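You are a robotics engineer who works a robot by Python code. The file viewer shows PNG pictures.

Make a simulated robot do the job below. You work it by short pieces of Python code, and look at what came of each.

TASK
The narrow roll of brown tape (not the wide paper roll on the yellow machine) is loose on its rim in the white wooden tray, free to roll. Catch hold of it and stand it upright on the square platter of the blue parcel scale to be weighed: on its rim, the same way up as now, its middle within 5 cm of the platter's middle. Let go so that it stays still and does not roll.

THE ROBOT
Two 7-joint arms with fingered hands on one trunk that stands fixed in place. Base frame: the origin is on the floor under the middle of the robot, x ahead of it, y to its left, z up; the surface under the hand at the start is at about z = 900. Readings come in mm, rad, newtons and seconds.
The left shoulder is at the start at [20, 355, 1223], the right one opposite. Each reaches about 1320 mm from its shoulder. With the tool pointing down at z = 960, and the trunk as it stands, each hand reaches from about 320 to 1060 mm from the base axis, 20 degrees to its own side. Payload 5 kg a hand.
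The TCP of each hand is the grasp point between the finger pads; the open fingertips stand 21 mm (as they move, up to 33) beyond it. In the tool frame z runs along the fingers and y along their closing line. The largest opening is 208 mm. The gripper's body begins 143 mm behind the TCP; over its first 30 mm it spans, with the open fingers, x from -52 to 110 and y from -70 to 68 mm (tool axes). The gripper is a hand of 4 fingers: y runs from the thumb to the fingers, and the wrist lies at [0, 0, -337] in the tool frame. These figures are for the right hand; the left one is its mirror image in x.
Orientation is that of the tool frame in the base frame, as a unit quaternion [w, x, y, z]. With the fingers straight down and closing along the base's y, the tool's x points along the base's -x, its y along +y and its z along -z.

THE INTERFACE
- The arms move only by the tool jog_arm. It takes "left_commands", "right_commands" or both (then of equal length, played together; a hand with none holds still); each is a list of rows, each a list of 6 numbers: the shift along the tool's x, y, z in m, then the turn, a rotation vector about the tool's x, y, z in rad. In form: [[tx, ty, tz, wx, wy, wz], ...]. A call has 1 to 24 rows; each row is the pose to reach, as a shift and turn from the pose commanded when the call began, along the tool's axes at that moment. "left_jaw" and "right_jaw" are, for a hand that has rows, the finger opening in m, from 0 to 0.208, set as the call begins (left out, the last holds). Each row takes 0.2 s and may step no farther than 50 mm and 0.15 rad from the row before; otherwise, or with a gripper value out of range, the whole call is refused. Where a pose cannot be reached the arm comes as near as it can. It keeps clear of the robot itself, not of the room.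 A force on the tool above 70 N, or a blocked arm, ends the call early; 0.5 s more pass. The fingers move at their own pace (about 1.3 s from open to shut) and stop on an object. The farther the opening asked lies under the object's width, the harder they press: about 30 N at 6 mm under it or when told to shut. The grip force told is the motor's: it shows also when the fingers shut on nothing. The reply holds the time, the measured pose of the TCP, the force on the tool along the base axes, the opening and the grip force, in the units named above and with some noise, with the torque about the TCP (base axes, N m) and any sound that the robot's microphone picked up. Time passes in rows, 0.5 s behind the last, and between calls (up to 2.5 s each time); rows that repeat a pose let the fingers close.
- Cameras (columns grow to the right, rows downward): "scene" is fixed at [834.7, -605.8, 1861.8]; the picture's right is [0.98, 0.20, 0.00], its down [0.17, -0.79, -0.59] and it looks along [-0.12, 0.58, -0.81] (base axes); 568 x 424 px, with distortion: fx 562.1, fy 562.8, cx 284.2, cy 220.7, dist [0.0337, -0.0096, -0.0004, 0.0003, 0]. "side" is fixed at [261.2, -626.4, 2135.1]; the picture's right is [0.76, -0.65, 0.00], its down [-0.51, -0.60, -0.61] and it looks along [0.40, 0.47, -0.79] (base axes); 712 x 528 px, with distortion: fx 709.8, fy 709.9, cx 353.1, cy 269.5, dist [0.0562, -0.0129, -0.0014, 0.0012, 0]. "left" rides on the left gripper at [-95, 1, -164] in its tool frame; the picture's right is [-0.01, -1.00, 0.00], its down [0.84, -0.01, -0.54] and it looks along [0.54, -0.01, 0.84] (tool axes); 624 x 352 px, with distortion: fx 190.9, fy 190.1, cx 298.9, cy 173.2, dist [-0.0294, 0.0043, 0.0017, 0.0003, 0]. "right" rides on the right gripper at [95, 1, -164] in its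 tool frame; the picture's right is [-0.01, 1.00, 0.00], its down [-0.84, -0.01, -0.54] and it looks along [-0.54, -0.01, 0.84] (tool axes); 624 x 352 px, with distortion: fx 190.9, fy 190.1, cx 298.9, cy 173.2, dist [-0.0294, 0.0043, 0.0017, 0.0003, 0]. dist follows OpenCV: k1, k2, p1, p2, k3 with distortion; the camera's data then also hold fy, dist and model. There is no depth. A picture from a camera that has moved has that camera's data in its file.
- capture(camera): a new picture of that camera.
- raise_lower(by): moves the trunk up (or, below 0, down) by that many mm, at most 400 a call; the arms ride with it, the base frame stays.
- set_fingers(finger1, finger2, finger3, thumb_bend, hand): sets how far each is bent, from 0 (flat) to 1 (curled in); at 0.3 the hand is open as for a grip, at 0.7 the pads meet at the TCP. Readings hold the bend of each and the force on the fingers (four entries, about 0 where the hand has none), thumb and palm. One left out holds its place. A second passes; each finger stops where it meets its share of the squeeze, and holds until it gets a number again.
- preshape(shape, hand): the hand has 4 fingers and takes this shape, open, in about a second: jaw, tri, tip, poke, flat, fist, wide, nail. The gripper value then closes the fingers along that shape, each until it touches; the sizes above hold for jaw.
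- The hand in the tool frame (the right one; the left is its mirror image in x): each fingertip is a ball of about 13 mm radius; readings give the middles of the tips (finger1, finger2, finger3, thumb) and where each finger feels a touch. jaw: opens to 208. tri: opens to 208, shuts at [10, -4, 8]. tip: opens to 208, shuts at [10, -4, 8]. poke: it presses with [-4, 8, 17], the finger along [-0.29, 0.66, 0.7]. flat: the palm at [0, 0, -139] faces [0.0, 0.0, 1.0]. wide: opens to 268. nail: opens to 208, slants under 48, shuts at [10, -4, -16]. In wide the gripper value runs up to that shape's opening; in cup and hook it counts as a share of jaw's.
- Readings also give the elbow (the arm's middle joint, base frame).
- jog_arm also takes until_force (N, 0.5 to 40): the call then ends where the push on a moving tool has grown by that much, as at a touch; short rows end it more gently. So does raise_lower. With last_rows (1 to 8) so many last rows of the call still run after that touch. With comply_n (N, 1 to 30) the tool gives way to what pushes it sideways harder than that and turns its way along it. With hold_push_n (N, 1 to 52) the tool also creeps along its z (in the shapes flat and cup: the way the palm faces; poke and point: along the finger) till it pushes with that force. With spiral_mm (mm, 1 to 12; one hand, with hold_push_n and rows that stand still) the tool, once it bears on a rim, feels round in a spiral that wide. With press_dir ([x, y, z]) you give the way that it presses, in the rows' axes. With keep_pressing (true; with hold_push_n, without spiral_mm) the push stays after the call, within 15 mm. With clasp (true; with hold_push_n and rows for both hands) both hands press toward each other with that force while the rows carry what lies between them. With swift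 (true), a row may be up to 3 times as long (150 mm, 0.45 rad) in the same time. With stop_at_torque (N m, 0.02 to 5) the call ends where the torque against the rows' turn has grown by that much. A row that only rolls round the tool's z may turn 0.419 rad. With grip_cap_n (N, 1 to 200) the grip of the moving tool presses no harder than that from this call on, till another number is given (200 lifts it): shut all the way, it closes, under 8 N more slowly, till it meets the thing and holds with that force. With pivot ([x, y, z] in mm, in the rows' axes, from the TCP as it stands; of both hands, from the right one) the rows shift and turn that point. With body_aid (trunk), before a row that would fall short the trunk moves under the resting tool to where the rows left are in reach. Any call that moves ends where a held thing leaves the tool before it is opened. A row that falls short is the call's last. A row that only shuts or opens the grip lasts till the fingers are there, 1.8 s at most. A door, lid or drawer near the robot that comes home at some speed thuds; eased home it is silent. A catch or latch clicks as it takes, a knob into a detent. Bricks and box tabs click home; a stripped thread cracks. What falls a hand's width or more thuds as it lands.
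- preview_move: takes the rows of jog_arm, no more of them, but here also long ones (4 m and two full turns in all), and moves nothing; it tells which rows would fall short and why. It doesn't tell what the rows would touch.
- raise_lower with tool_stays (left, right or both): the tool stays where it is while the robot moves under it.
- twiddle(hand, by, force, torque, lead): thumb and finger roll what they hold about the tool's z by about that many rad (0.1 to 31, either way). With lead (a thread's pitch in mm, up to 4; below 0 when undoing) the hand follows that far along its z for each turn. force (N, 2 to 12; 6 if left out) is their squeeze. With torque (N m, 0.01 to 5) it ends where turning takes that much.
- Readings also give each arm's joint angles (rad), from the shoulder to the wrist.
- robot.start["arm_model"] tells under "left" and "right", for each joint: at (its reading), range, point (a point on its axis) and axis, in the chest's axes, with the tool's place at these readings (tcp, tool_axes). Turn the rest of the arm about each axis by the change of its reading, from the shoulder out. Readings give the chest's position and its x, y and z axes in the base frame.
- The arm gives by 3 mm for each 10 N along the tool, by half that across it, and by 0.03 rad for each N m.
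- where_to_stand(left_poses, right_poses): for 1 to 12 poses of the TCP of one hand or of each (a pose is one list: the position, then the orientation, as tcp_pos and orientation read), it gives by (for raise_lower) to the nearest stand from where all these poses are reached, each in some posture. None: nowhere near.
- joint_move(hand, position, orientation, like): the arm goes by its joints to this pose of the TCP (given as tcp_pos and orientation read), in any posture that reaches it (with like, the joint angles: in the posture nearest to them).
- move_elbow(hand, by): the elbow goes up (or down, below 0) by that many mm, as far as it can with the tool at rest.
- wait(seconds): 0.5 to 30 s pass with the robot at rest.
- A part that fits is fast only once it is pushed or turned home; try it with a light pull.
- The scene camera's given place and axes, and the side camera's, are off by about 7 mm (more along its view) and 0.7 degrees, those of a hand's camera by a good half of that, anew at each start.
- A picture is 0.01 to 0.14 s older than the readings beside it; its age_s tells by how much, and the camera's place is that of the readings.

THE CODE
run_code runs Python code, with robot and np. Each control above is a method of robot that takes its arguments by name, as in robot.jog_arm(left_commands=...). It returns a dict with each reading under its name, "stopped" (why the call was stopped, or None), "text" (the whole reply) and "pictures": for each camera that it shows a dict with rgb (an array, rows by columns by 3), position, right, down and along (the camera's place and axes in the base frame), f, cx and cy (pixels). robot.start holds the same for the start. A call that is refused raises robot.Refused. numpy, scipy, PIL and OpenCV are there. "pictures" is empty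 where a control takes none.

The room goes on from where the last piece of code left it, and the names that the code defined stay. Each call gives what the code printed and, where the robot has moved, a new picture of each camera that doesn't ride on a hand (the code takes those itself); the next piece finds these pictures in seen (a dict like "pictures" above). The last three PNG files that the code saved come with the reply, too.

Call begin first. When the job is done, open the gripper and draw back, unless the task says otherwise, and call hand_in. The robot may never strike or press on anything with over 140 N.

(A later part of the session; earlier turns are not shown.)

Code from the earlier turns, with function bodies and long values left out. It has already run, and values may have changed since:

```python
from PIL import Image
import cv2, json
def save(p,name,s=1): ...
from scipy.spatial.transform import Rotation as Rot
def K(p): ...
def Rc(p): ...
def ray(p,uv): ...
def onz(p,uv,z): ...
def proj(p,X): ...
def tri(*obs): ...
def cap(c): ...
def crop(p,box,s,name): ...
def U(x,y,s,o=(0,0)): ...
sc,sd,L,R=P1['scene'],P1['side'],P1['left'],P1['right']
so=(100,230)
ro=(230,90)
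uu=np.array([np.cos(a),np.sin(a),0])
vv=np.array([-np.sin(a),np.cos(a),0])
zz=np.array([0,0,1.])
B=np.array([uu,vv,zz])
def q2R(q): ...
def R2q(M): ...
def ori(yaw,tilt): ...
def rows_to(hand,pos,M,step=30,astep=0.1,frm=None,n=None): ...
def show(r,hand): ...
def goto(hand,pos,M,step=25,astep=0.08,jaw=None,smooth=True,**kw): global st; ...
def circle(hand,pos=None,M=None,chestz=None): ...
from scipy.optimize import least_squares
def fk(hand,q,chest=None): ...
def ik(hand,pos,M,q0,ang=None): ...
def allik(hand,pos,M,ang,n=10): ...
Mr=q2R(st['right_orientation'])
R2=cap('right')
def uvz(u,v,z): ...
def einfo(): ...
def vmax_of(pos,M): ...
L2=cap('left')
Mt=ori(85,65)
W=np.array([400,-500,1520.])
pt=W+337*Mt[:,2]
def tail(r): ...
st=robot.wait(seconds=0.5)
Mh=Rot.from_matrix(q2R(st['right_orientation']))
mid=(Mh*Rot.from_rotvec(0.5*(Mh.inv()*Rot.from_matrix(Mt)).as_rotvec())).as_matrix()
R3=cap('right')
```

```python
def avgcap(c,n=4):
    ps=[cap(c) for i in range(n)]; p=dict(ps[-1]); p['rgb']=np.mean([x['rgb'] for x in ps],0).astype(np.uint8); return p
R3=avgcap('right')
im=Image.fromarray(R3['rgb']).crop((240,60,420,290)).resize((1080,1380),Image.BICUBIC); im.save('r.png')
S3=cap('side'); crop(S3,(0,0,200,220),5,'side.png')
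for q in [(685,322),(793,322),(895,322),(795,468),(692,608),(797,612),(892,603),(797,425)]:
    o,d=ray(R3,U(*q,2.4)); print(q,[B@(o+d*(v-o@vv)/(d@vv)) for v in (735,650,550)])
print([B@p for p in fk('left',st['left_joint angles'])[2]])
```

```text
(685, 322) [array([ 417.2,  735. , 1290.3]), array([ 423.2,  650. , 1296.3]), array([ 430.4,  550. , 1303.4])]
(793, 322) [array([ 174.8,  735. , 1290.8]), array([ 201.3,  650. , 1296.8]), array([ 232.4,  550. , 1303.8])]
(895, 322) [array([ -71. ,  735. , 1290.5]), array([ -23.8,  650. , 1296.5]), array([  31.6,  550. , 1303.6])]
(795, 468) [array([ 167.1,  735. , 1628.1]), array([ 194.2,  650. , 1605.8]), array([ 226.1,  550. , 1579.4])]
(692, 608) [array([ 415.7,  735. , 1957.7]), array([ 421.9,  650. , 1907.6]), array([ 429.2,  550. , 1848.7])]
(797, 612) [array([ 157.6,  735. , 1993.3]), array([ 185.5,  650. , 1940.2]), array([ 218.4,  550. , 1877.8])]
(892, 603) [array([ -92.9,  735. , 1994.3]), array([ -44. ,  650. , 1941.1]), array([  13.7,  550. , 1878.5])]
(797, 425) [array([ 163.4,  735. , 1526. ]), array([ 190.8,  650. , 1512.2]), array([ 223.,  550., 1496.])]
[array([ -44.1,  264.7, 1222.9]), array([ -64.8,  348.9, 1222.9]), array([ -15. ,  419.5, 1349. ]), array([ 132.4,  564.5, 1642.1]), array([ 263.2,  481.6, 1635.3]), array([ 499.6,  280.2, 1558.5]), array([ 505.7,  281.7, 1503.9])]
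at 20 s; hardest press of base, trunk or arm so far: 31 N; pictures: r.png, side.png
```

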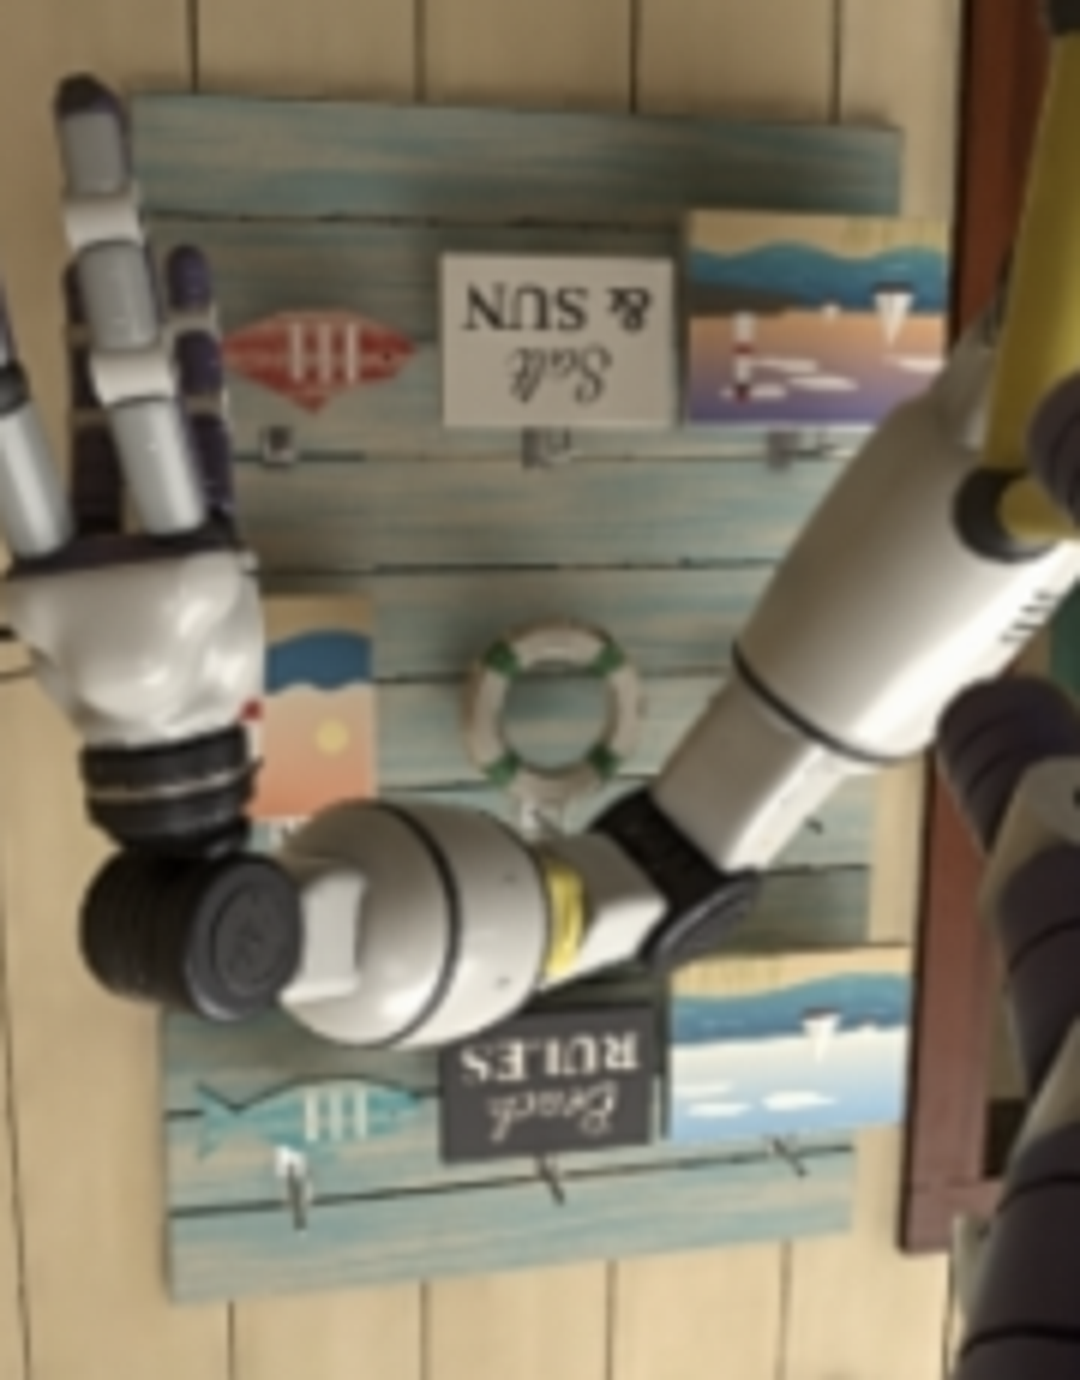

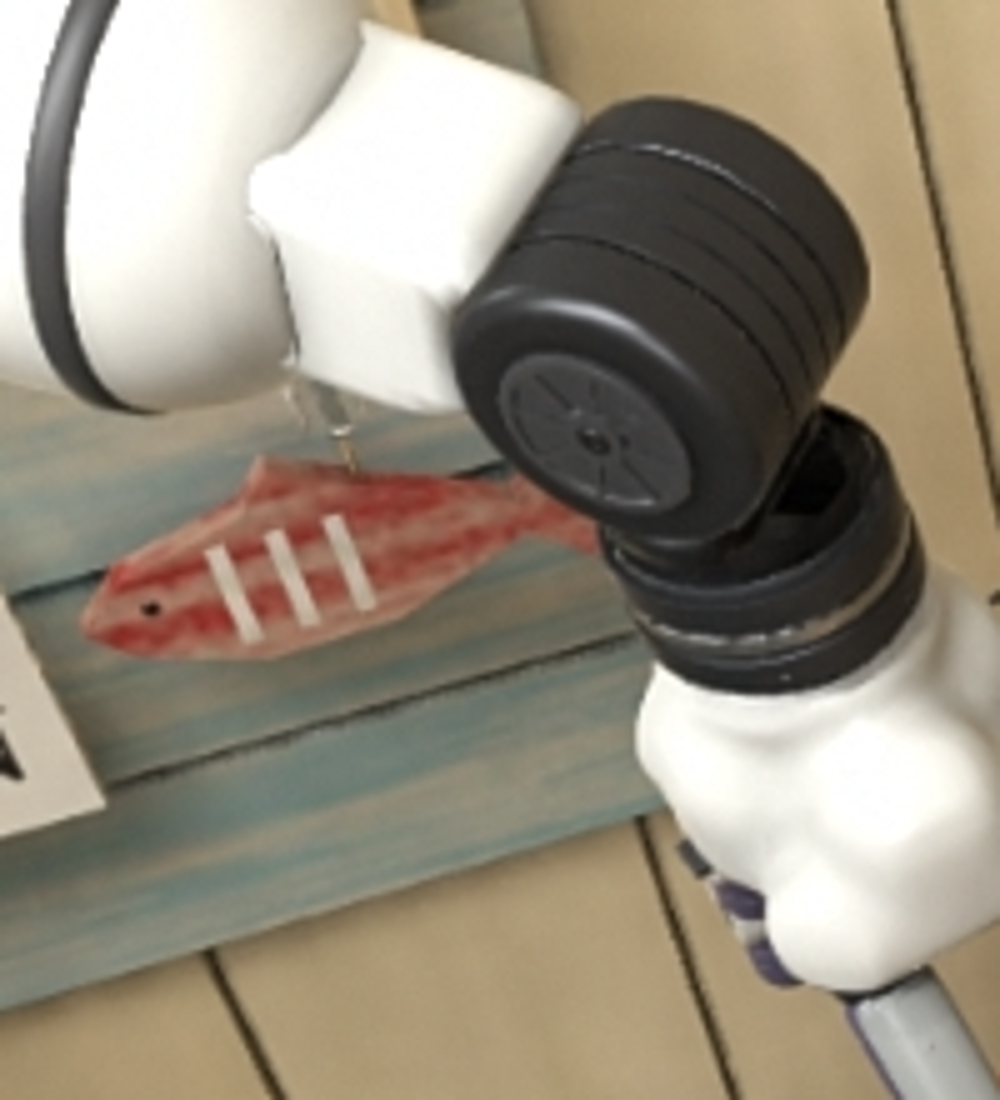

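```python
for a_,b_ in [((290,1160),(300,1225)),((540,1150),(560,1200))]:
    o,d=ray(R3,U(*a_,6,(240,60))); Xb=o+d*(725-o@vv)/(d@vv)
    o,d=ray(R3,U(*b_,6,(240,60))); Xt=o+d*(Xb[2]+5-o[2])/d[2]; print('peg',B@Xb,B@Xt)
q=np.array(st['left_joint angles']); q1=q.copy(); q1[1]-=0.2
p1,M1,pts=fk('left',q1); print(B@p1,[B@x for x in pts[3:6]])
st=robot.joint_move(hand='left',position=p1.tolist(),orientation=R2q(M1),like=q1.tolist()); show(st,'left'); tail(st); einfo()
R4=avgcap('right',2); Image.fromarray(R4['rgb']).crop((220,60,420,290)).resize((1000,1150),Image.BICUBIC).save('r.png')
```

```text
peg [ 417.1  725.  1951. ] [ 416.7  629.8 1956. ]
peg [ 174.5  725.  1963.9] [ 179.1  648.9 1968.9]
[ 528.6  237.7 1183.3] [array([ 166.2,  470.5, 1662.1]), array([ 288.2,  378.8, 1634.9]), array([ 501.7,  173.9, 1513.4])]
left t 21.2 stop None tcp [ 569.1  104.6 1182.3] uvz [ 527.7  237.3 1182.3] F [0.1, 0.3, -0.1] T [-0.07, 0.02, 0.03] open 207.8 grip 0.2 elbow uvz [ 178.3  488.1 1648.5] q [2.616, 0.213, -2.197, 1.82, 2.365, -1.306, 2.499]
   | chest position: [0.3, -0.7, 1223.1] | hardest press of base, trunk or arm so far: 31 N | stops so far: 3
   swivel 34 elbow v 488 vmax 607
at 21 s; hardest press of base, trunk or arm so far: 31 N; pictures: scene, side, r.png
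```

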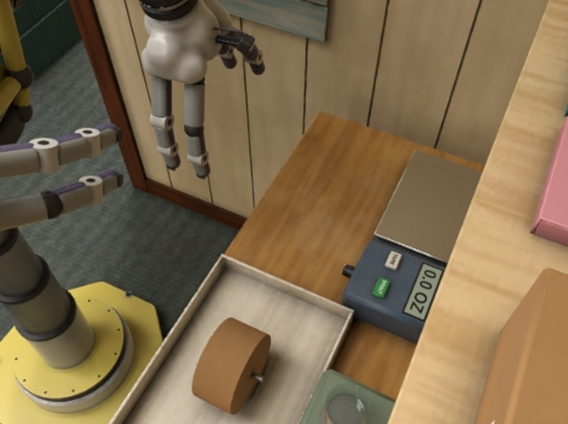

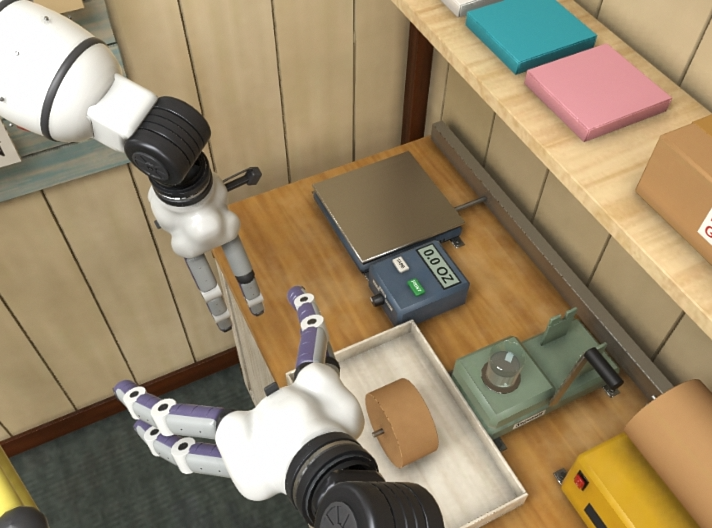

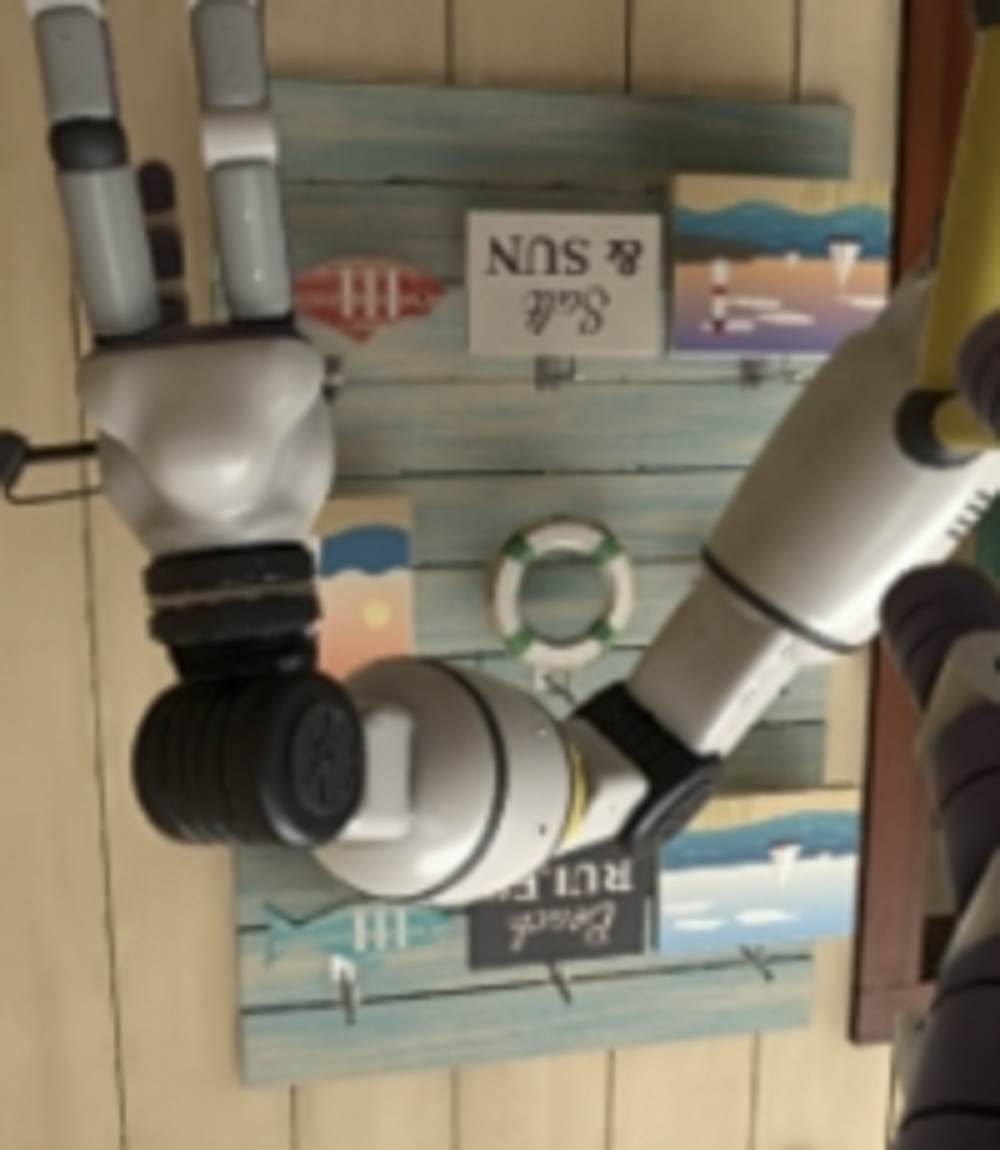

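```python
goto('right',np.array([400,-510,1545.])+337*mid[:,2],mid,step=30,astep=0.09); tail(st)
goto('right',[390,-520,1220],Mr,step=30,astep=0.09); tail(st)
for tilt in (20,25,30,35):
    for yaw in (-13.8,0,15,30,45):
        M=ori(yaw,tilt); pos=np.array([1038,169,1030.])
        q,e=ik('left',pos,M,np.array([2.0,0.1,-2.1,1.1,2.0,-0.8,2.0]),55)
        print(tilt,yaw,'vmax %.0f %.0f'%(vmax_of(pos,M),vmax_of(pos+[0,0,80],M)),'d %.0f'%circle('left',pos,M)[4],'wrist',B@(pos-337*M[:,2]),np.round(q,2).tolist(),round(e,1))
```

```text
right t 24.7 stop None tcp [ 493.6 -340.4 1267.8] uvz [ 560.5 -212.8 1267.8] F [-0.2, 0.5, 0.1] T [-0.01, -0.01, -0.04] open 207.9 grip 0.0 elbow uvz [ 275.5 -783.2 1408.4] q [-0.176, 1.909, 0.771, 2.173, -0.808, 1.22, 1.759]
   | right joints allow a turn about the tool's z of: [1.92, -4.887] | chest position: [0.0, -1.2, 1221.6] | hardest press of base, trunk or arm so far: 31 N | stops so far: 3
right t 28.3 stop None tcp [ 389.7 -521.2 1218.5] uvz [ 502.8 -413.2 1218.5] F [1.3, -0.7, 0.4] T [0.0, 0.05, 0.02] open 207.9 grip 0.1 elbow uvz [ 236.8 -783.6 1438.4] q [0.049, 1.97, 0.531, 2.169, -0.901, 1.77, 2.412]
   | right joints allow a turn about the tool's z of: [1.047, -5.585] | chest position: [-0.3, 0.0, 1222.9] | hardest press of base, trunk or arm so far: 31 N | stops so far: 3
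20 -13.8 vmax 555 535 d 928 wrist [ 852.5  411.7 1346.7] [1.93, 0.16, -2.16, 0.83, 2.08, -1.12, 1.88] 0.7
20 0 vmax 538 518 d 930 wrist [ 855.8  384.2 1346.7] [1.92, 0.13, -2.15, 0.82, 1.99, -1.16, 2.17] 0.8
20 15 vmax 509 486 d 940 wrist [ 866.7  356.2 1346.7] [1.9, 0.07, -2.13, 0.75, 1.92, -1.24, 2.44] 0.9
20 30 vmax 466 437 d 958 wrist [ 884.5  331.9 1346.7] [1.86, -0.01, -2.13, 0.62, 1.88, -1.34, 2.66] 1.4
20 45 vmax 396 331 d 982 wrist [ 908.   313.1 1346.7] [1.8, -0.13, -2.13, 0.37, 1.86, -1.46, 2.8] 3.3
25 -13.8 vmax 589 574 d 900 wrist [ 825.3  411.7 1335.4] [1.96, 0.22, -2.17, 0.98, 2.0, -0.99, 1.98] 0.5
25 0 vmax 569 553 d 902 wrist [ 829.4  377.7 1335.4] [1.95, 0.18, -2.15, 0.97, 1.89, -1.06, 2.29] 0.5
25 15 vmax 536 519 d 915 wrist [ 842.9  343.1 1335.4] [1.93, 0.12, -2.14, 0.9, 1.81, -1.16, 2.57] 0.6
25 30 vmax 490 469 d 938 wrist [ 864.9  313.1 1335.4] [1.89, 0.03, -2.12, 0.77, 1.77, -1.29, 2.78] 0.9
25 45 vmax 424 390 d 968 wrist [ 893.9  289.9 1335.4] [1.83, -0.08, -2.12, 0.53, 1.76, -1.42, 2.93] 1.9
30 -13.8 vmax 616 604 d 872 wrist [ 799.2  411.7 1321.9] [1.98, 0.27, -2.18, 1.11, 1.9, -0.88, 2.09] 0.3
30 0 vmax 593 581 d 875 wrist [ 804.1  371.5 1321.9] [1.98, 0.23, -2.16, 1.1, 1.76, -0.97, 2.42] 0.3
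30 15 vmax 556 542 d 891 wrist [ 820.1  330.5 1321.9] [1.95, 0.15, -2.14, 1.02, 1.69, -1.1, 2.69] 0.4
30 30 vmax 506 490 d 918 wrist [ 846.1  295.1 1321.9] [1.91, 0.06, -2.12, 0.88, 1.66, -1.25, 2.9] 0.6
30 45 vmax 438 416 d 954 wrist [ 880.4  267.6 1321.9] [1.85, -0.08, -2.15, 0.62, 1.7, -1.39, 3.0] 2.5
35 -13.8 vmax 639 629 d 846 wrist [ 774.4  411.7 1306.1] [2.0, 0.32, -2.19, 1.22, 1.77, -0.78, 2.22] 0.2
35 0 vmax 612 603 d 850 wrist [ 780.   365.6 1306.1] [1.99, 0.26, -2.17, 1.21, 1.62, -0.9, 2.56] 0.2
35 15 vmax 571 561 d 868 wrist [ 798.3  318.6 1306.1] [1.96, 0.18, -2.14, 1.13, 1.55, -1.07, 2.82] 0.3
35 30 vmax 517 505 d 900 wrist [ 828.2  277.9 1306.1] [1.92, 0.08, -2.12, 0.98, 1.54, -1.23, 3.0] 0.6
35 45 vmax 447 430 d 942 wrist [ 867.6  246.4 1306.1] [1.89, -0.15, -2.38, 0.61, 1.87, -1.33, 3.0] 13.3
at 28 s; hardest press of base, trunk or arm so far: 31 N; pictures: scene, side
```

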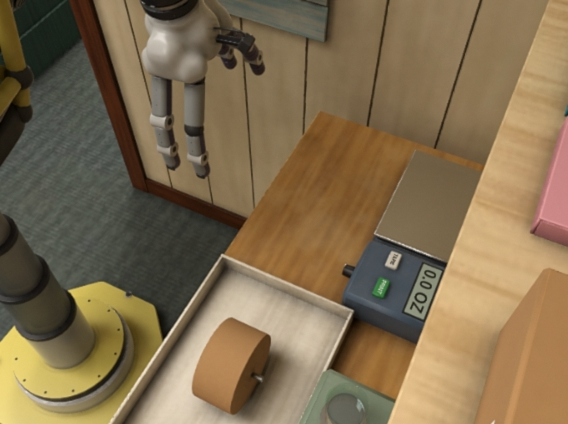

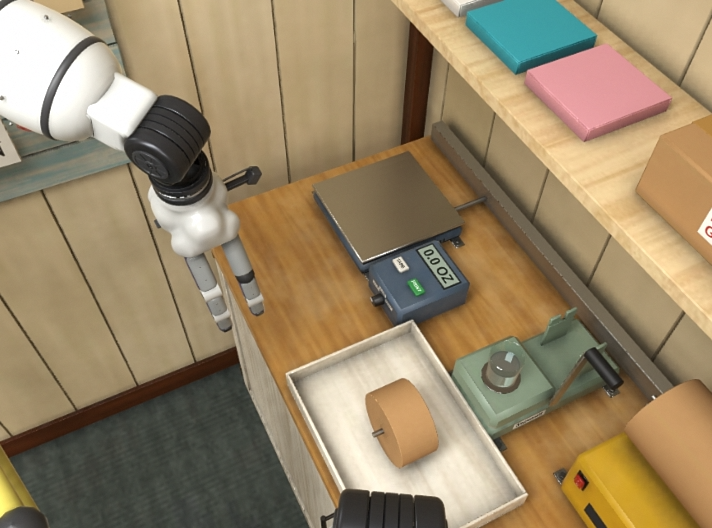

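```python
def worst(pos,M,n,drift=4.):
    p0,M0=np.array(st['left_tcp_pos']),q2R(st['left_orientation'])
    C,r_,up,lf,d=circle('left'); E=np.array(st['left_elbow']); a0=np.degrees(np.arctan2((E-C)@lf,(E-C)@up))
    wv=Rot.from_matrix(M0.T@M).as_rotvec(); out=[]
    for k in range(1,n+1):
        s=k/n; s=3*s*s-2*s**3
        C,r_,up,lf,d=circle('left',p0+(np.array(pos)-p0)*s,M0@Rot.from_rotvec(wv*s).as_matrix())
        an=np.radians(np.linspace(a0-5,a0+drift*k,20))
        out.append(int(max(C@vv+r_*(np.cos(an)*(up@vv)+np.sin(an)*(lf@vv)))))
    return out
Ml=q2R(st['left_orientation'])
tg=np.array(st['left_tcp_pos'])+uvz(130,-90,0)
print(worst(tg,Ml,8))
goto('left',tg,Ml,step=30); tail(st); einfo()
L3=avgcap('left',2); save(L3,'l.png',2)
```

```text
[505, 510, 508, 501, 490, 479, 472, 472]
left t 30.4 stop None tcp [ 674.4  -13.5 1184.8] uvz [ 658.2  147.8 1184.8] F [0.3, 0.8, -0.8] T [0.01, 0.0, 0.0] open 207.8 grip 0.0 elbow uvz [ 290.4  400.4 1584.6] q [2.402, -0.005, -2.117, 1.389, 2.325, -1.44, 2.443]
   | left joints allow a turn about the tool's z of: [5.585, -0.873] | chest position: [-0.3, 0.1, 1222.7] | hardest press of base, trunk or arm so far: 31 N | stops so far: 3
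   swivel 38 elbow v 400 vmax 481
at 30 s; hardest press of base, trunk or arm so far: 31 N; pictures: scene, side, l.png
```

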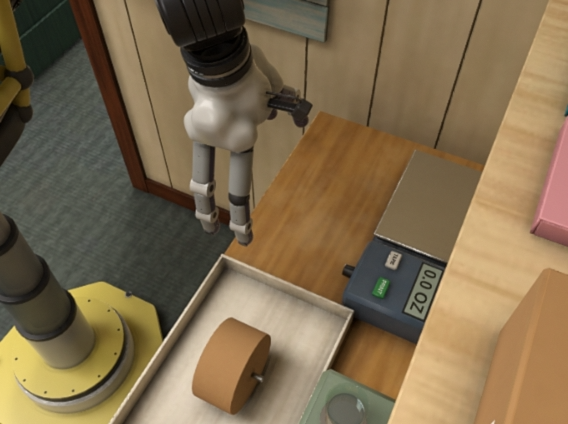

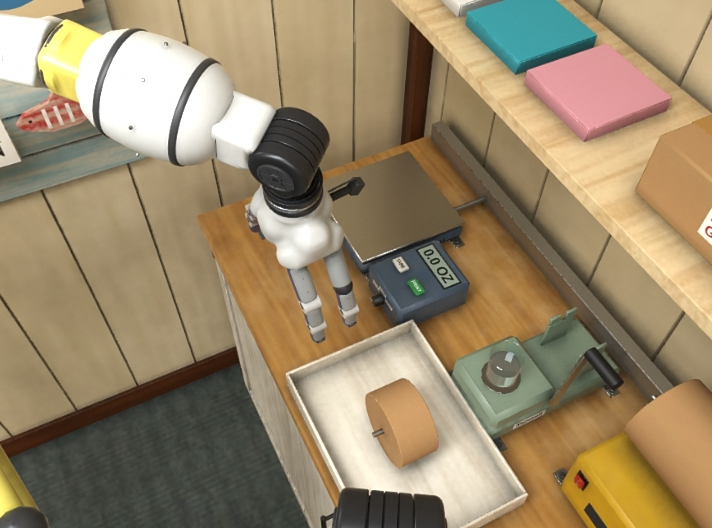

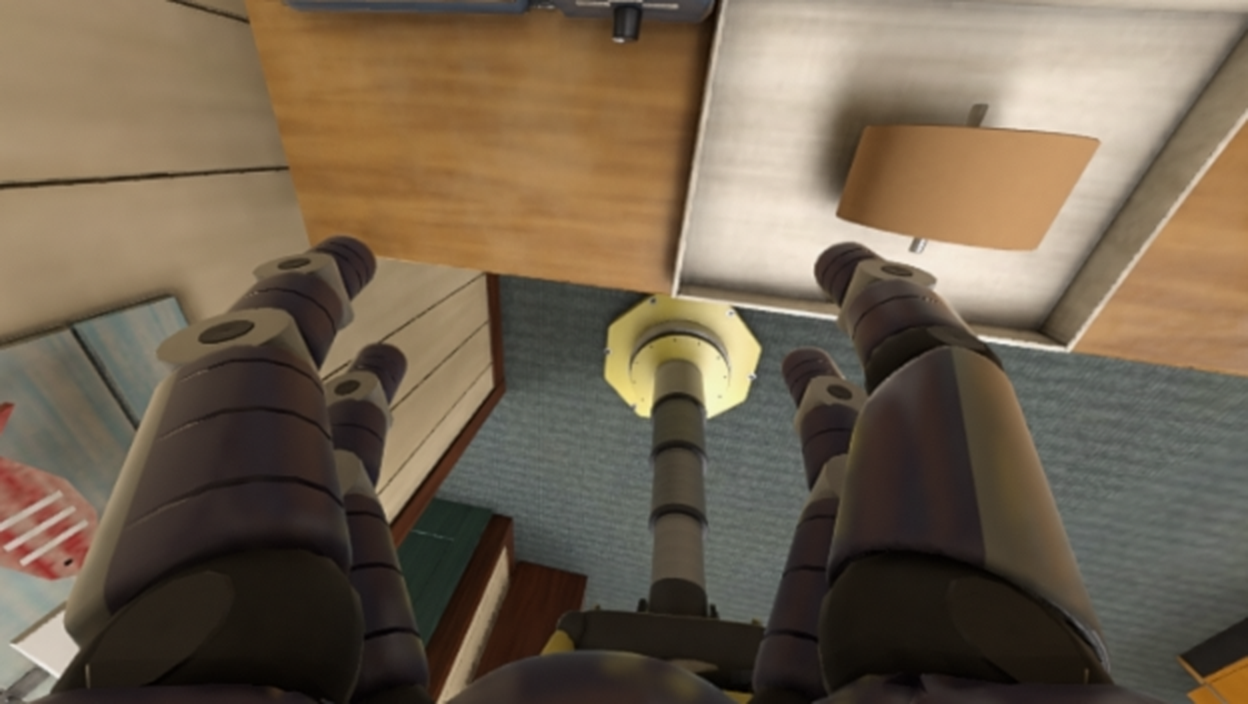

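```python
Mp=ori(22,25)
def safe_goto(pos,M,lim=535,**kw):
    p0,M0=np.array(st['left_tcp_pos']),q2R(st['left_orientation']); wv=Rot.from_matrix(M0.T@M).as_rotvec()
    vm=max(vmax_of(p0+(np.array(pos)-p0)*s,M0@Rot.from_rotvec(wv*s).as_matrix()) for s in np.linspace(0,1,15))
    pv=robot.preview_move(left_commands=rows_to('left',pos,M,n=10))['text'].split('\n')[0]
    print('path vmax %.0f'%vm,pv)
    assert vm<lim and 'every row is in reach' in pv
    goto('left',pos,M,**kw); tail(st); einfo(); assert not st['stopped']
safe_goto(uvz(860,240,1150),ori(10,25),step=30)
L4=avgcap('left',2); save(L4,'l4.png',2)
safe_goto(uvz(925,350,1110),Mp,step=30)
L5=avgcap('left',2); save(L5,'l5.png',2)
```

```text
path vmax 514 every row is in reach
left t 33.3 stop None tcp [ 892.1   26.5 1149.7] uvz [ 860.   238.5 1149.7] F [0.5, 0.3, 0.1] T [-0.04, -0.02, 0.01] open 207.8 grip 0.1 elbow uvz [ 324.9  412.1 1545.5] q [2.299, -0.009, -2.306, 1.227, 2.126, -1.096, 2.705]
   | left joints allow a turn about the tool's z of: [5.76, -0.349] | chest position: [-0.6, 0.2, 1223.4] | hardest press of base, trunk or arm so far: 31 N | stops so far: 3
   swivel 34 elbow v 412 vmax 514
path vmax 517 every row is in reach
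left t 35.1 stop None tcp [ 983.1  119.  1111.7] uvz [ 926.3  350.1 1111.7] F [0.3, -1.0, -0.5] T [0.04, 0.07, 0.03] open 207.8 grip 0.0 elbow uvz [ 377.3  451.5 1459.3] q [2.096, 0.042, -2.225, 0.981, 1.95, -1.234, 2.747]
   | left joints allow a turn about the tool's z of: [5.76, -0.349] | chest position: [-0.4, 0.4, 1222.8] | hardest press of base, trunk or arm so far: 31 N | stops so far: 3
   swivel 46 elbow v 452 vmax 512
at 35 s; hardest press of base, trunk or arm so far: 31 N; pictures: scene, side, l4.png, l5.png
```

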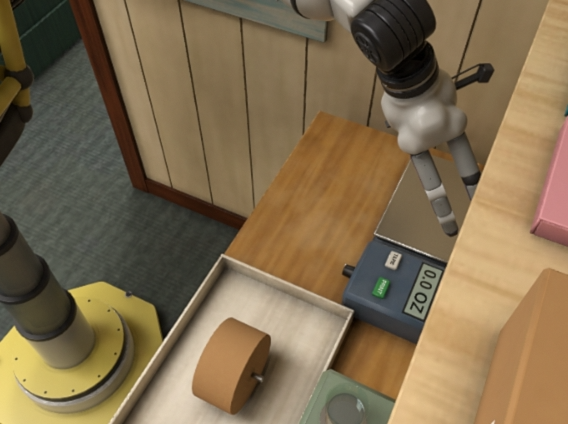

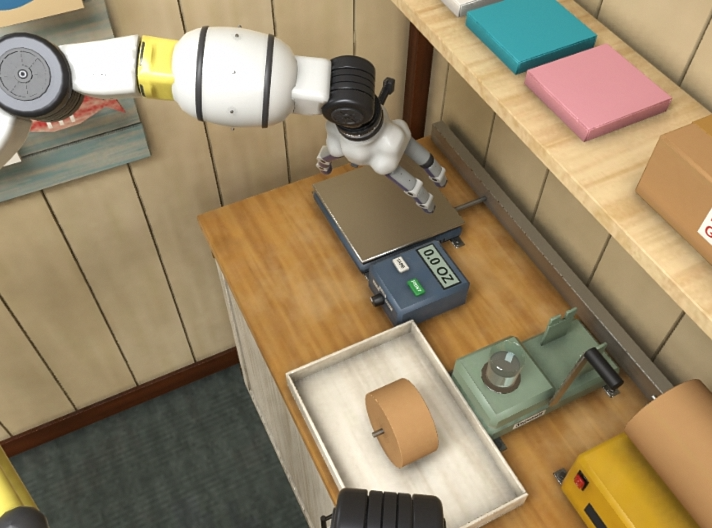

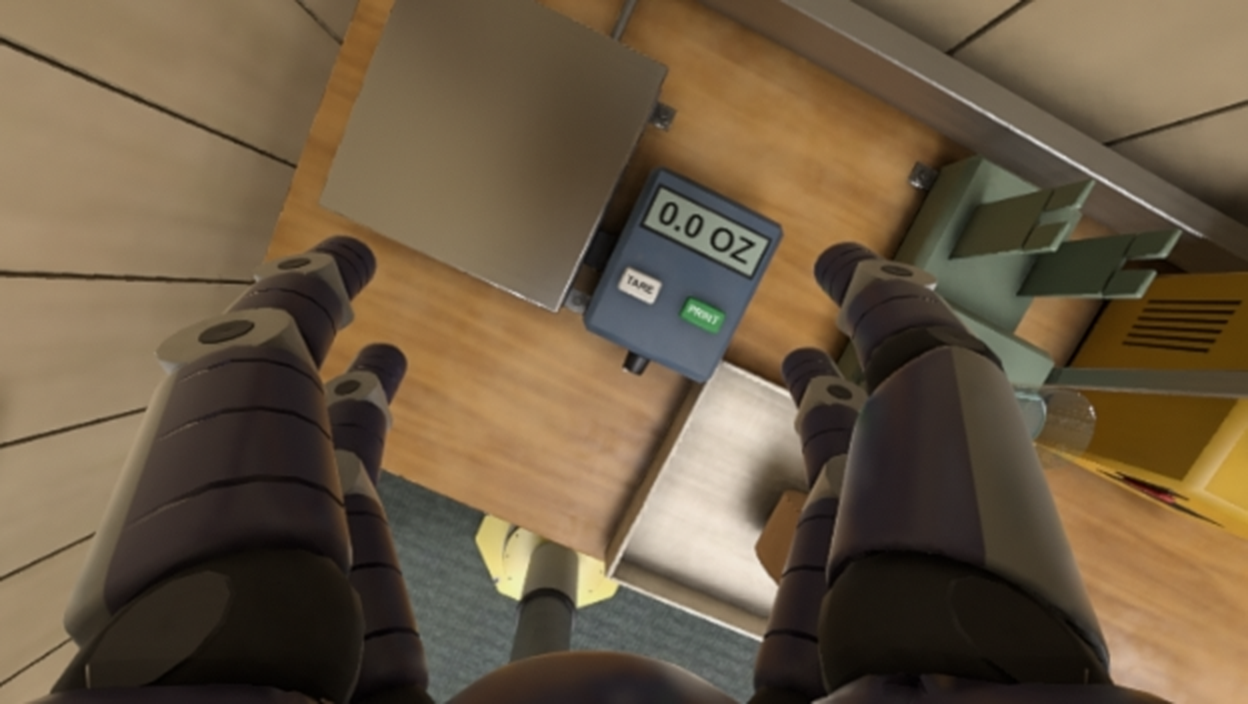

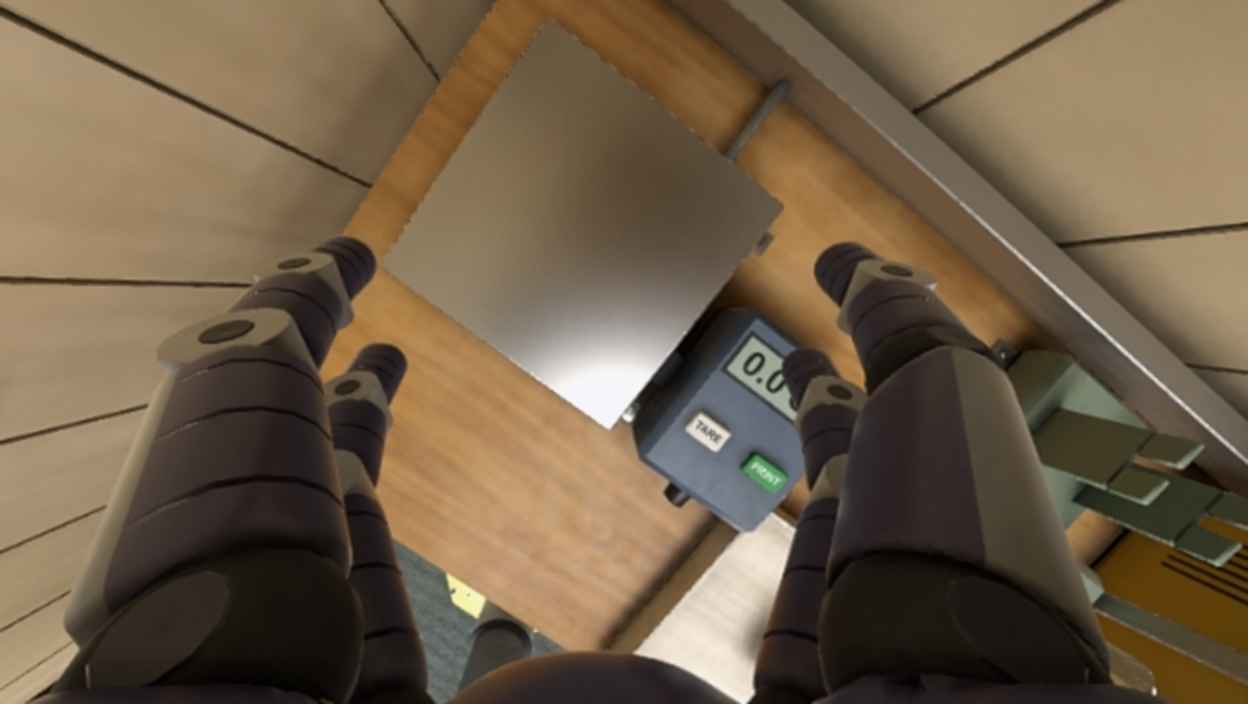

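```python
cams={'sc':(sc,'scene'),'sd':(sd,'side'),'R':(R,'right'),'R2':(R2,'right'),'L':(L,'left'),'L2':(L2,'left'),'L3':(L3,'left'),'L4':(L4,'left'),'L5':(L5,'left')}
H=lambda x,y:U(x,y,2)
obs={
'pNL':{'sc':U(1036,377,2.5),'sd':H(626,372),'L4':H(320,203),'L5':H(383,265)},
'pNR':{'sc':U(938,583,2.5),'sd':H(727,522),'L4':H(556,310),'L5':H(610,428)},
'pFR':{'sd':H(927,445),'L4':H(668,68),'L5':H(784,206)},
'pFL':{'sd':H(818,303),'L5':H(549,17)},
'print':{'sc':U(953,718,2.5),'sd':H(832,573),'R':U(902,862,6,ro),'L4':H(703,316),'L5':H(765,473)},
'tare':{'sc':U(984,650,2.5),'sd':H(801,527),'R':U(1012,875,6,ro),'L4':H(640,286),'L5':H(708,432)},
'tNL':{'sc':U(490,98,4,so),'R':U(1055,298,6,ro),'L':H(841,112),'L2':H(752,211),'L3':H(673,296),'L4':H(607,574),'sd':(286.5,373)},
'tNR':{'R':U(105,135,6,ro),'L':H(1168,201),'L2':H(1062,275),'L3':H(1069,350)},
'tFL':{'sc':U(1015,324,4,so),'R':U(825,763,6,ro),'sd':H(825,641),'L4':H(721,361)},
'tFR':{'R':U(90,667,6,ro),'sd':H(1055,990),'R2':H(620,435)},
'corner':{'sc':U(801,279,2.5),'sd':H(396,433),'R':H(1106,315),'L':H(363,13),'L2':H(329,149),'R2':H(1192,352)},
'pinN':{'R':U(559,438,6,ro),'L':H(1130,63),'L2':H(984,171),'L3':H(917,249),'sd':(373.5,433.5)},
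'pinF':{'sc':U(643,598,4,so),'L3':H(981,106)},
}
names=['scene','side','left','right']
def corr(p,c):
    p=dict(p); M=Rc(p); M2=Rot.from_rotvec(c[:3]).as_matrix()@M
    p['position']=np.array(p['position'])+M.T@c[3:]; p['right'],p['down'],p['along']=M2; return p
def bundle():
    keys=list(obs); X0=np.array([tri(*[(cams[c][0],uv) for c,uv in obs[k].items()])[0] for k in keys])
    def f(x):
        cc={n:x[6*i:6*i+6] for i,n in enumerate(names)}; X=x[24:].reshape(-1,3); e=[]
        pc={c:corr(p,cc[n]) for c,(p,n) in cams.items()}
        for k,Xk in zip(keys,X):
            for c,uv in obs[k].items(): e+=list((proj(pc[c],Xk)[0]-uv)/0.6)
        for n in names:
            s=1 if n in('scene','side') else 0.55
            e+=list(cc[n][:3]/(0.009*s))+list(cc[n][3:]/(5*s))
        return np.array(e)
    s=least_squares(f,np.r_[np.zeros(24),X0.ravel()],loss='soft_l1',x_scale=np.r_[np.tile([.01]*3+[5]*3,4),np.ones(X0.size)*5])
    print('rms',np.sqrt(np.mean(s.fun**2))*0.6,'max',np.abs(s.fun).max()*.6)
    return {n:s.x[6*i:6*i+6] for i,n in enumerate(names)},dict(zip(keys,s.x[24:].reshape(-1,3)))
CC,PT=bundle()
for n in names: print(n,np.degrees(CC[n][:3]).round(2).tolist(),CC[n][3:])
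for k in PT: print(k,PT[k],B@PT[k])
pc_=np.mean([PT[k] for k in ('pNL','pNR','pFR','pFL')],0); print('platter',pc_,B@pc_)
```

```text
rms 0.7555349234962869 max 6.820891171224503
scene [-0.36, -0.29, 0.41] [ 1.4 -0.3 -1.5]
side [-0.02, -0.29, -0.15] [ -1.    4.1 -16.4]
left [-0.14, -0.07, -0.18] [-1.5  4.9  1.3]
right [0.12, 0.21, 0.14] [-0.3  0.4 -0.9]
pNL [947.  315.1 951.1] [844.5 531.9 951.1]
pNR [885.5  66.3 956.6] [844.1 275.6 956.6]
pFR [1130.6    2.7  956.1] [1097.3  272.3  956.1]
pFL [1197.7  252.7  951.8] [1102.9  531.1  951.8]
print [907.3 -71.2 985.4] [898.1 147.3 985.4]
tare [923.3  -8.3 985.7] [898.6 212.1 985.7]
tNL [599.2 -37.7 942. ] [590.9 106.3 942. ]
tNR [ 501.1 -423.7  949.9] [ 587.7 -292.   949.9]
tFL [ 865.2 -109.7  949.7] [866.4  99.8 949.7]
tFR [ 768.7 -493.9  945.7] [ 864.4 -296.2  945.7]
corner [710.3 455.  896.6] [581.3 611.3 896.6]
pinN [ 631.2 -253.4  981.8] [673.4 -95.5 981.8]
pinF [ 735.8 -280.7  981.5] [781.5 -97.  981.5]
platter [1040.2  159.2  953.9] [972.2 402.7 953.9]
at 35 s; hardest press of base, trunk or arm so far: 31 N; pictures: none, as the robot has not moved
```

```python
safe_goto(uvz(850,230,1160),ori(5,25),step=30)
safe_goto(uvz(830,60,1170),ori(-50,25),step=30)
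L6=avgcap('left',2)
Mg=ori(-103.8,25)
safe_goto(uvz(727,-60,1140),Mg,step=30,jaw=0.16)
L7=avgcap('left',3); save(L6,'l6.png',2); save(L7,'l7.png',2)
```

```text
path vmax 524 every row is in reach
left t 37.1 stop None tcp [ 880.3   20.8 1158.5] uvz [ 849.9  230.2 1158.5] F [-0.6, -0.6, 0.2] T [0.05, -0.03, 0.04] open 207.8 grip 0.1 elbow uvz [ 337.9  459.9 1516.9] q [2.22, 0.084, -2.108, 1.272, 1.929, -1.194, 2.71]
   | left joints allow a turn about the tool's z of: [5.76, -0.349] | chest position: [0.7, 0.7, 1224.7] | hardest press of base, trunk or arm so far: 31 N | stops so far: 3
   swivel 48 elbow v 460 vmax 522
path vmax 524 every row is in reach
left t 41.3 stop None tcp [ 819.7 -139.8 1169.7] uvz [ 829.4   59.8 1169.7] F [0.9, -0.5, -1.1] T [0.03, -0.03, -0.01] open 207.8 grip 0.1 elbow uvz [ 371.5  468.  1460.2] q [2.073, 0.089, -1.827, 1.218, 2.023, -1.14, 1.782]
   | left joints allow a turn about the tool's z of: [4.712, -1.571] | chest position: [0.5, 0.3, 1221.9] | hardest press of base, trunk or arm so far: 31 N | stops so far: 3
   swivel 64 elbow v 468 vmax 489
path vmax 490 every row is in reach
left t 45.4 stop None tcp [ 692.7 -229.8 1141.9] uvz [ 727.5  -57.9 1141.9] F [0.1, 1.3, 0.3] T [0.02, 0.07, -0.03] open 156.8 grip 0.2 elbow uvz [ 415.8  433.7 1382.3] q [1.885, 0.005, -1.588, 1.141, 2.14, -1.339, 0.887]
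   | left joints allow a turn about the tool's z of: [3.84, -2.443] | chest position: [-0.5, -0.5, 1224.1] | hardest press of base, trunk or arm so far: 31 N | stops so far: 3
   swivel 80 elbow v 434 vmax 439
at 45 s; hardest press of base, trunk or arm so far: 31 N; pictures: scene, side, l6.png, l7.png
```

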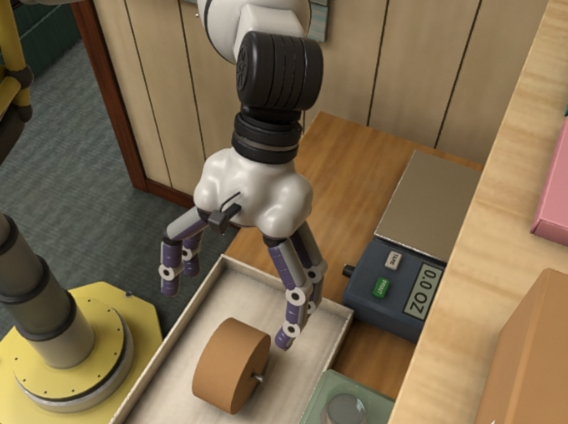

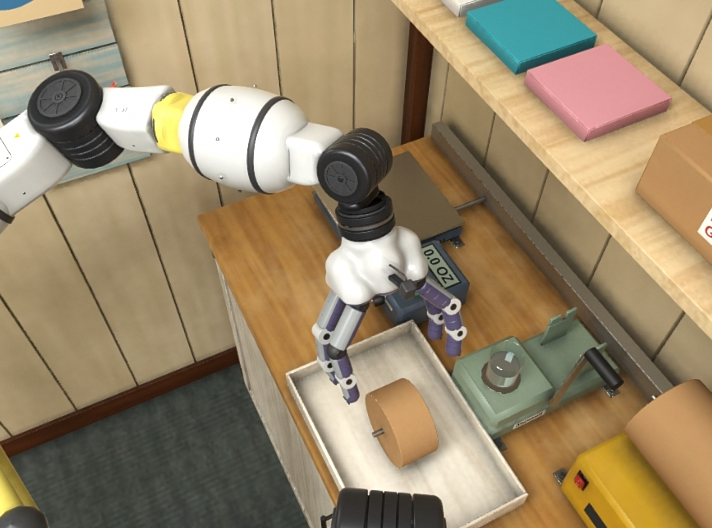

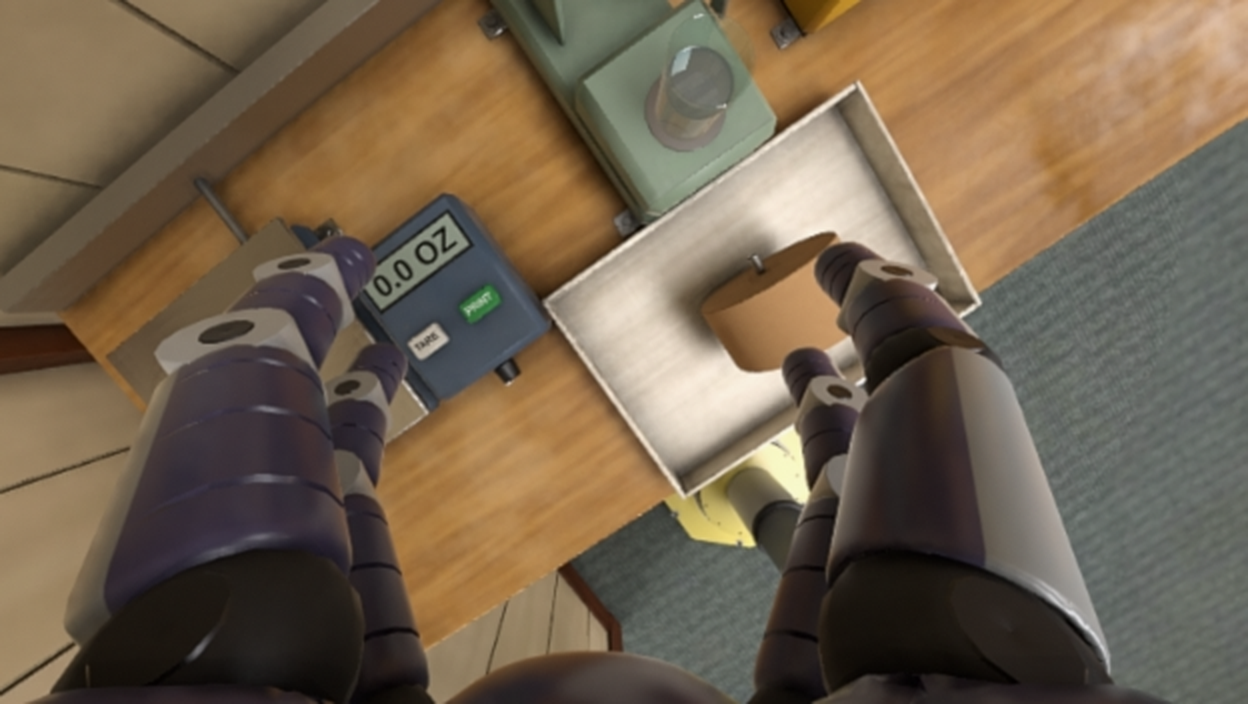

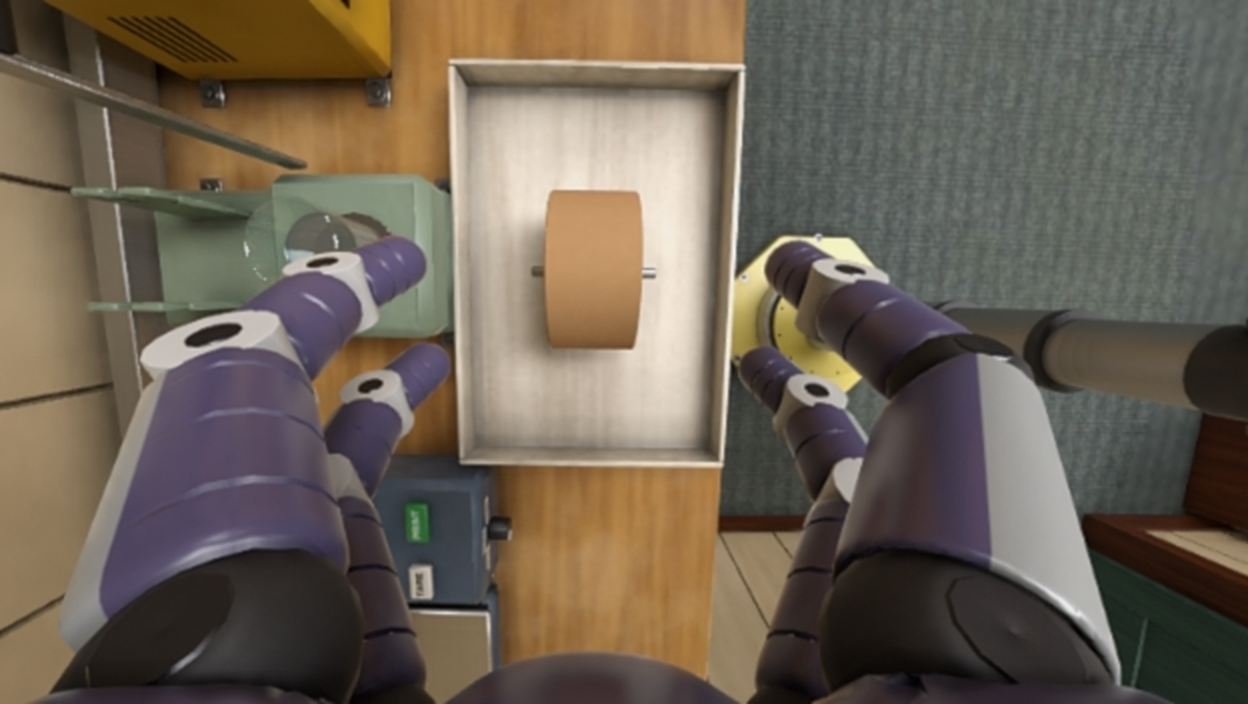

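```python
cams['L6']=(L6,'left'); cams['L7']=(L7,'left')
obs['pinN']['L7']=H(656,272); obs['pinF']['L7']=H(532,271); obs['pinF']['L6']=H(754,257)
obs['print']['L6']=H(480,305); obs['print']['L7']=H(417,524); obs['tare']['L6']=H(427,342); obs['tare']['L7']=H(421,583)
obs['tNL'].update({'L6':H(685,497),'L7':H(722,466)}); obs['tFL'].update({'L6':H(543,301),'L7':H(459,464)})
obs['tFR'].update({'L6':H(858,82),'L7':H(449,60)}); obs['tNR'].update({'L6':H(981,303),'L7':H(744,65)})
obs['pNR']['L7']=H(490,613); obs['pFR']['L6']=H(279,218)
for c in ('L','L2'): obs['tNL'].pop(c)
CC,PT=bundle()
for n in names: print(n,np.degrees(CC[n][:3]).round(2).tolist(),CC[n][3:])
for k in PT: print(k,PT[k],B@PT[k])
pc_=np.mean([PT[k] for k in ('pNL','pNR','pFR','pFL')],0); print('platter',pc_,B@pc_)
def overlay(p,name,c,ax,Rr,wd,box,s,fn,extra=None):
    pcx=corr(p,CC[name]); im=np.array(Image.fromarray(p['rgb']).crop(box).resize((int((box[2]-box[0])*s),int((box[3]-box[1])*s)),Image.BICUBIC))
    e1=np.cross(ax,zz); e1/=np.linalg.norm(e1); e2=np.cross(e1,ax); th=np.linspace(0,2*np.pi,60)
    P=[c+sg*wd/2*ax+Rr*(np.cos(t)*e1+np.sin(t)*e2) for sg in(-1,1) for t in th]+[c+k*ax for k in(-55,-wd/2,wd/2,55)]+(extra or [])
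    for uv in proj(pcx,P):
        x,y=(uv-np.array(box[:2])+.5)*s-.5; cv2.circle(im,(int(round(x)),int(round(y))),2,(0,255,255),-1)
    if fn: Image.fromarray(im).save(fn)
    return im
rc=(PT['pinN']+PT['pinF'])/2; print(rc,B@rc)
a1=overlay(L7,'left',rc,uu,70,72,(250,80,350,190),6,None); a2=overlay(sc,'scene',rc,uu,70,72,(180,310,280,420),6,None); a3=overlay(cap('side'),'side',rc,uu,70,72,(352,368,452,478),6,None)
Image.fromarray(np.hstack([a1,a2,a3])).save('o.png')
```

```text
rms 0.5510709482051269 max 2.0181417902173906
scene [-0.21, -0.22, 0.31] [ 3.2 -1.1 -4.5]
side [0.05, -0.34, -0.14] [  0.3   3.8 -16.8]
left [0.05, -0.07, -0.18] [1.2 2.5 0.8]
right [0.2, 0.31, 0.15] [-2.1  0.8 -1.2]
pNL [948.9 314.1 948.8] [846.6 531.4 948.8]
pNR [886.6  64.1 953.8] [845.7 273.7 953.8]
pFR [1133.     0.2  953.3] [1100.2  270.4  953.3]
pFL [1201.8  252.   947.7] [1107.   531.4  947.7]
print [908.8 -73.8 985.3] [900.2 145.1 985.3]
tare [925.  -10.8 985.2] [900.8 210.1 985.2]
tNL [600.  -42.7 946.3] [592.8 101.7 946.3]
tNR [ 501.5 -426.8  949.4] [ 588.8 -294.9  949.4]
tFL [ 866.7 -112.2  950.3] [868.4  97.8 950.3]
tFR [ 769.  -496.8  947.5] [ 865.3 -299.1  947.5]
corner [711.  451.9 895.9] [582.7 608.5 895.9]
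pinN [ 631.7 -256.2  981.3] [674.6 -98.1 981.3]
pinF [ 736.5 -283.   981.3] [782.7 -99.1 981.3]
platter [1042.6  157.6  950.9] [974.9 401.7 950.9]
[ 684.1 -269.6  981.3] [728.7 -98.6 981.3]
at 45 s; hardest press of base, trunk or arm so far: 31 N; pictures: o.png
```

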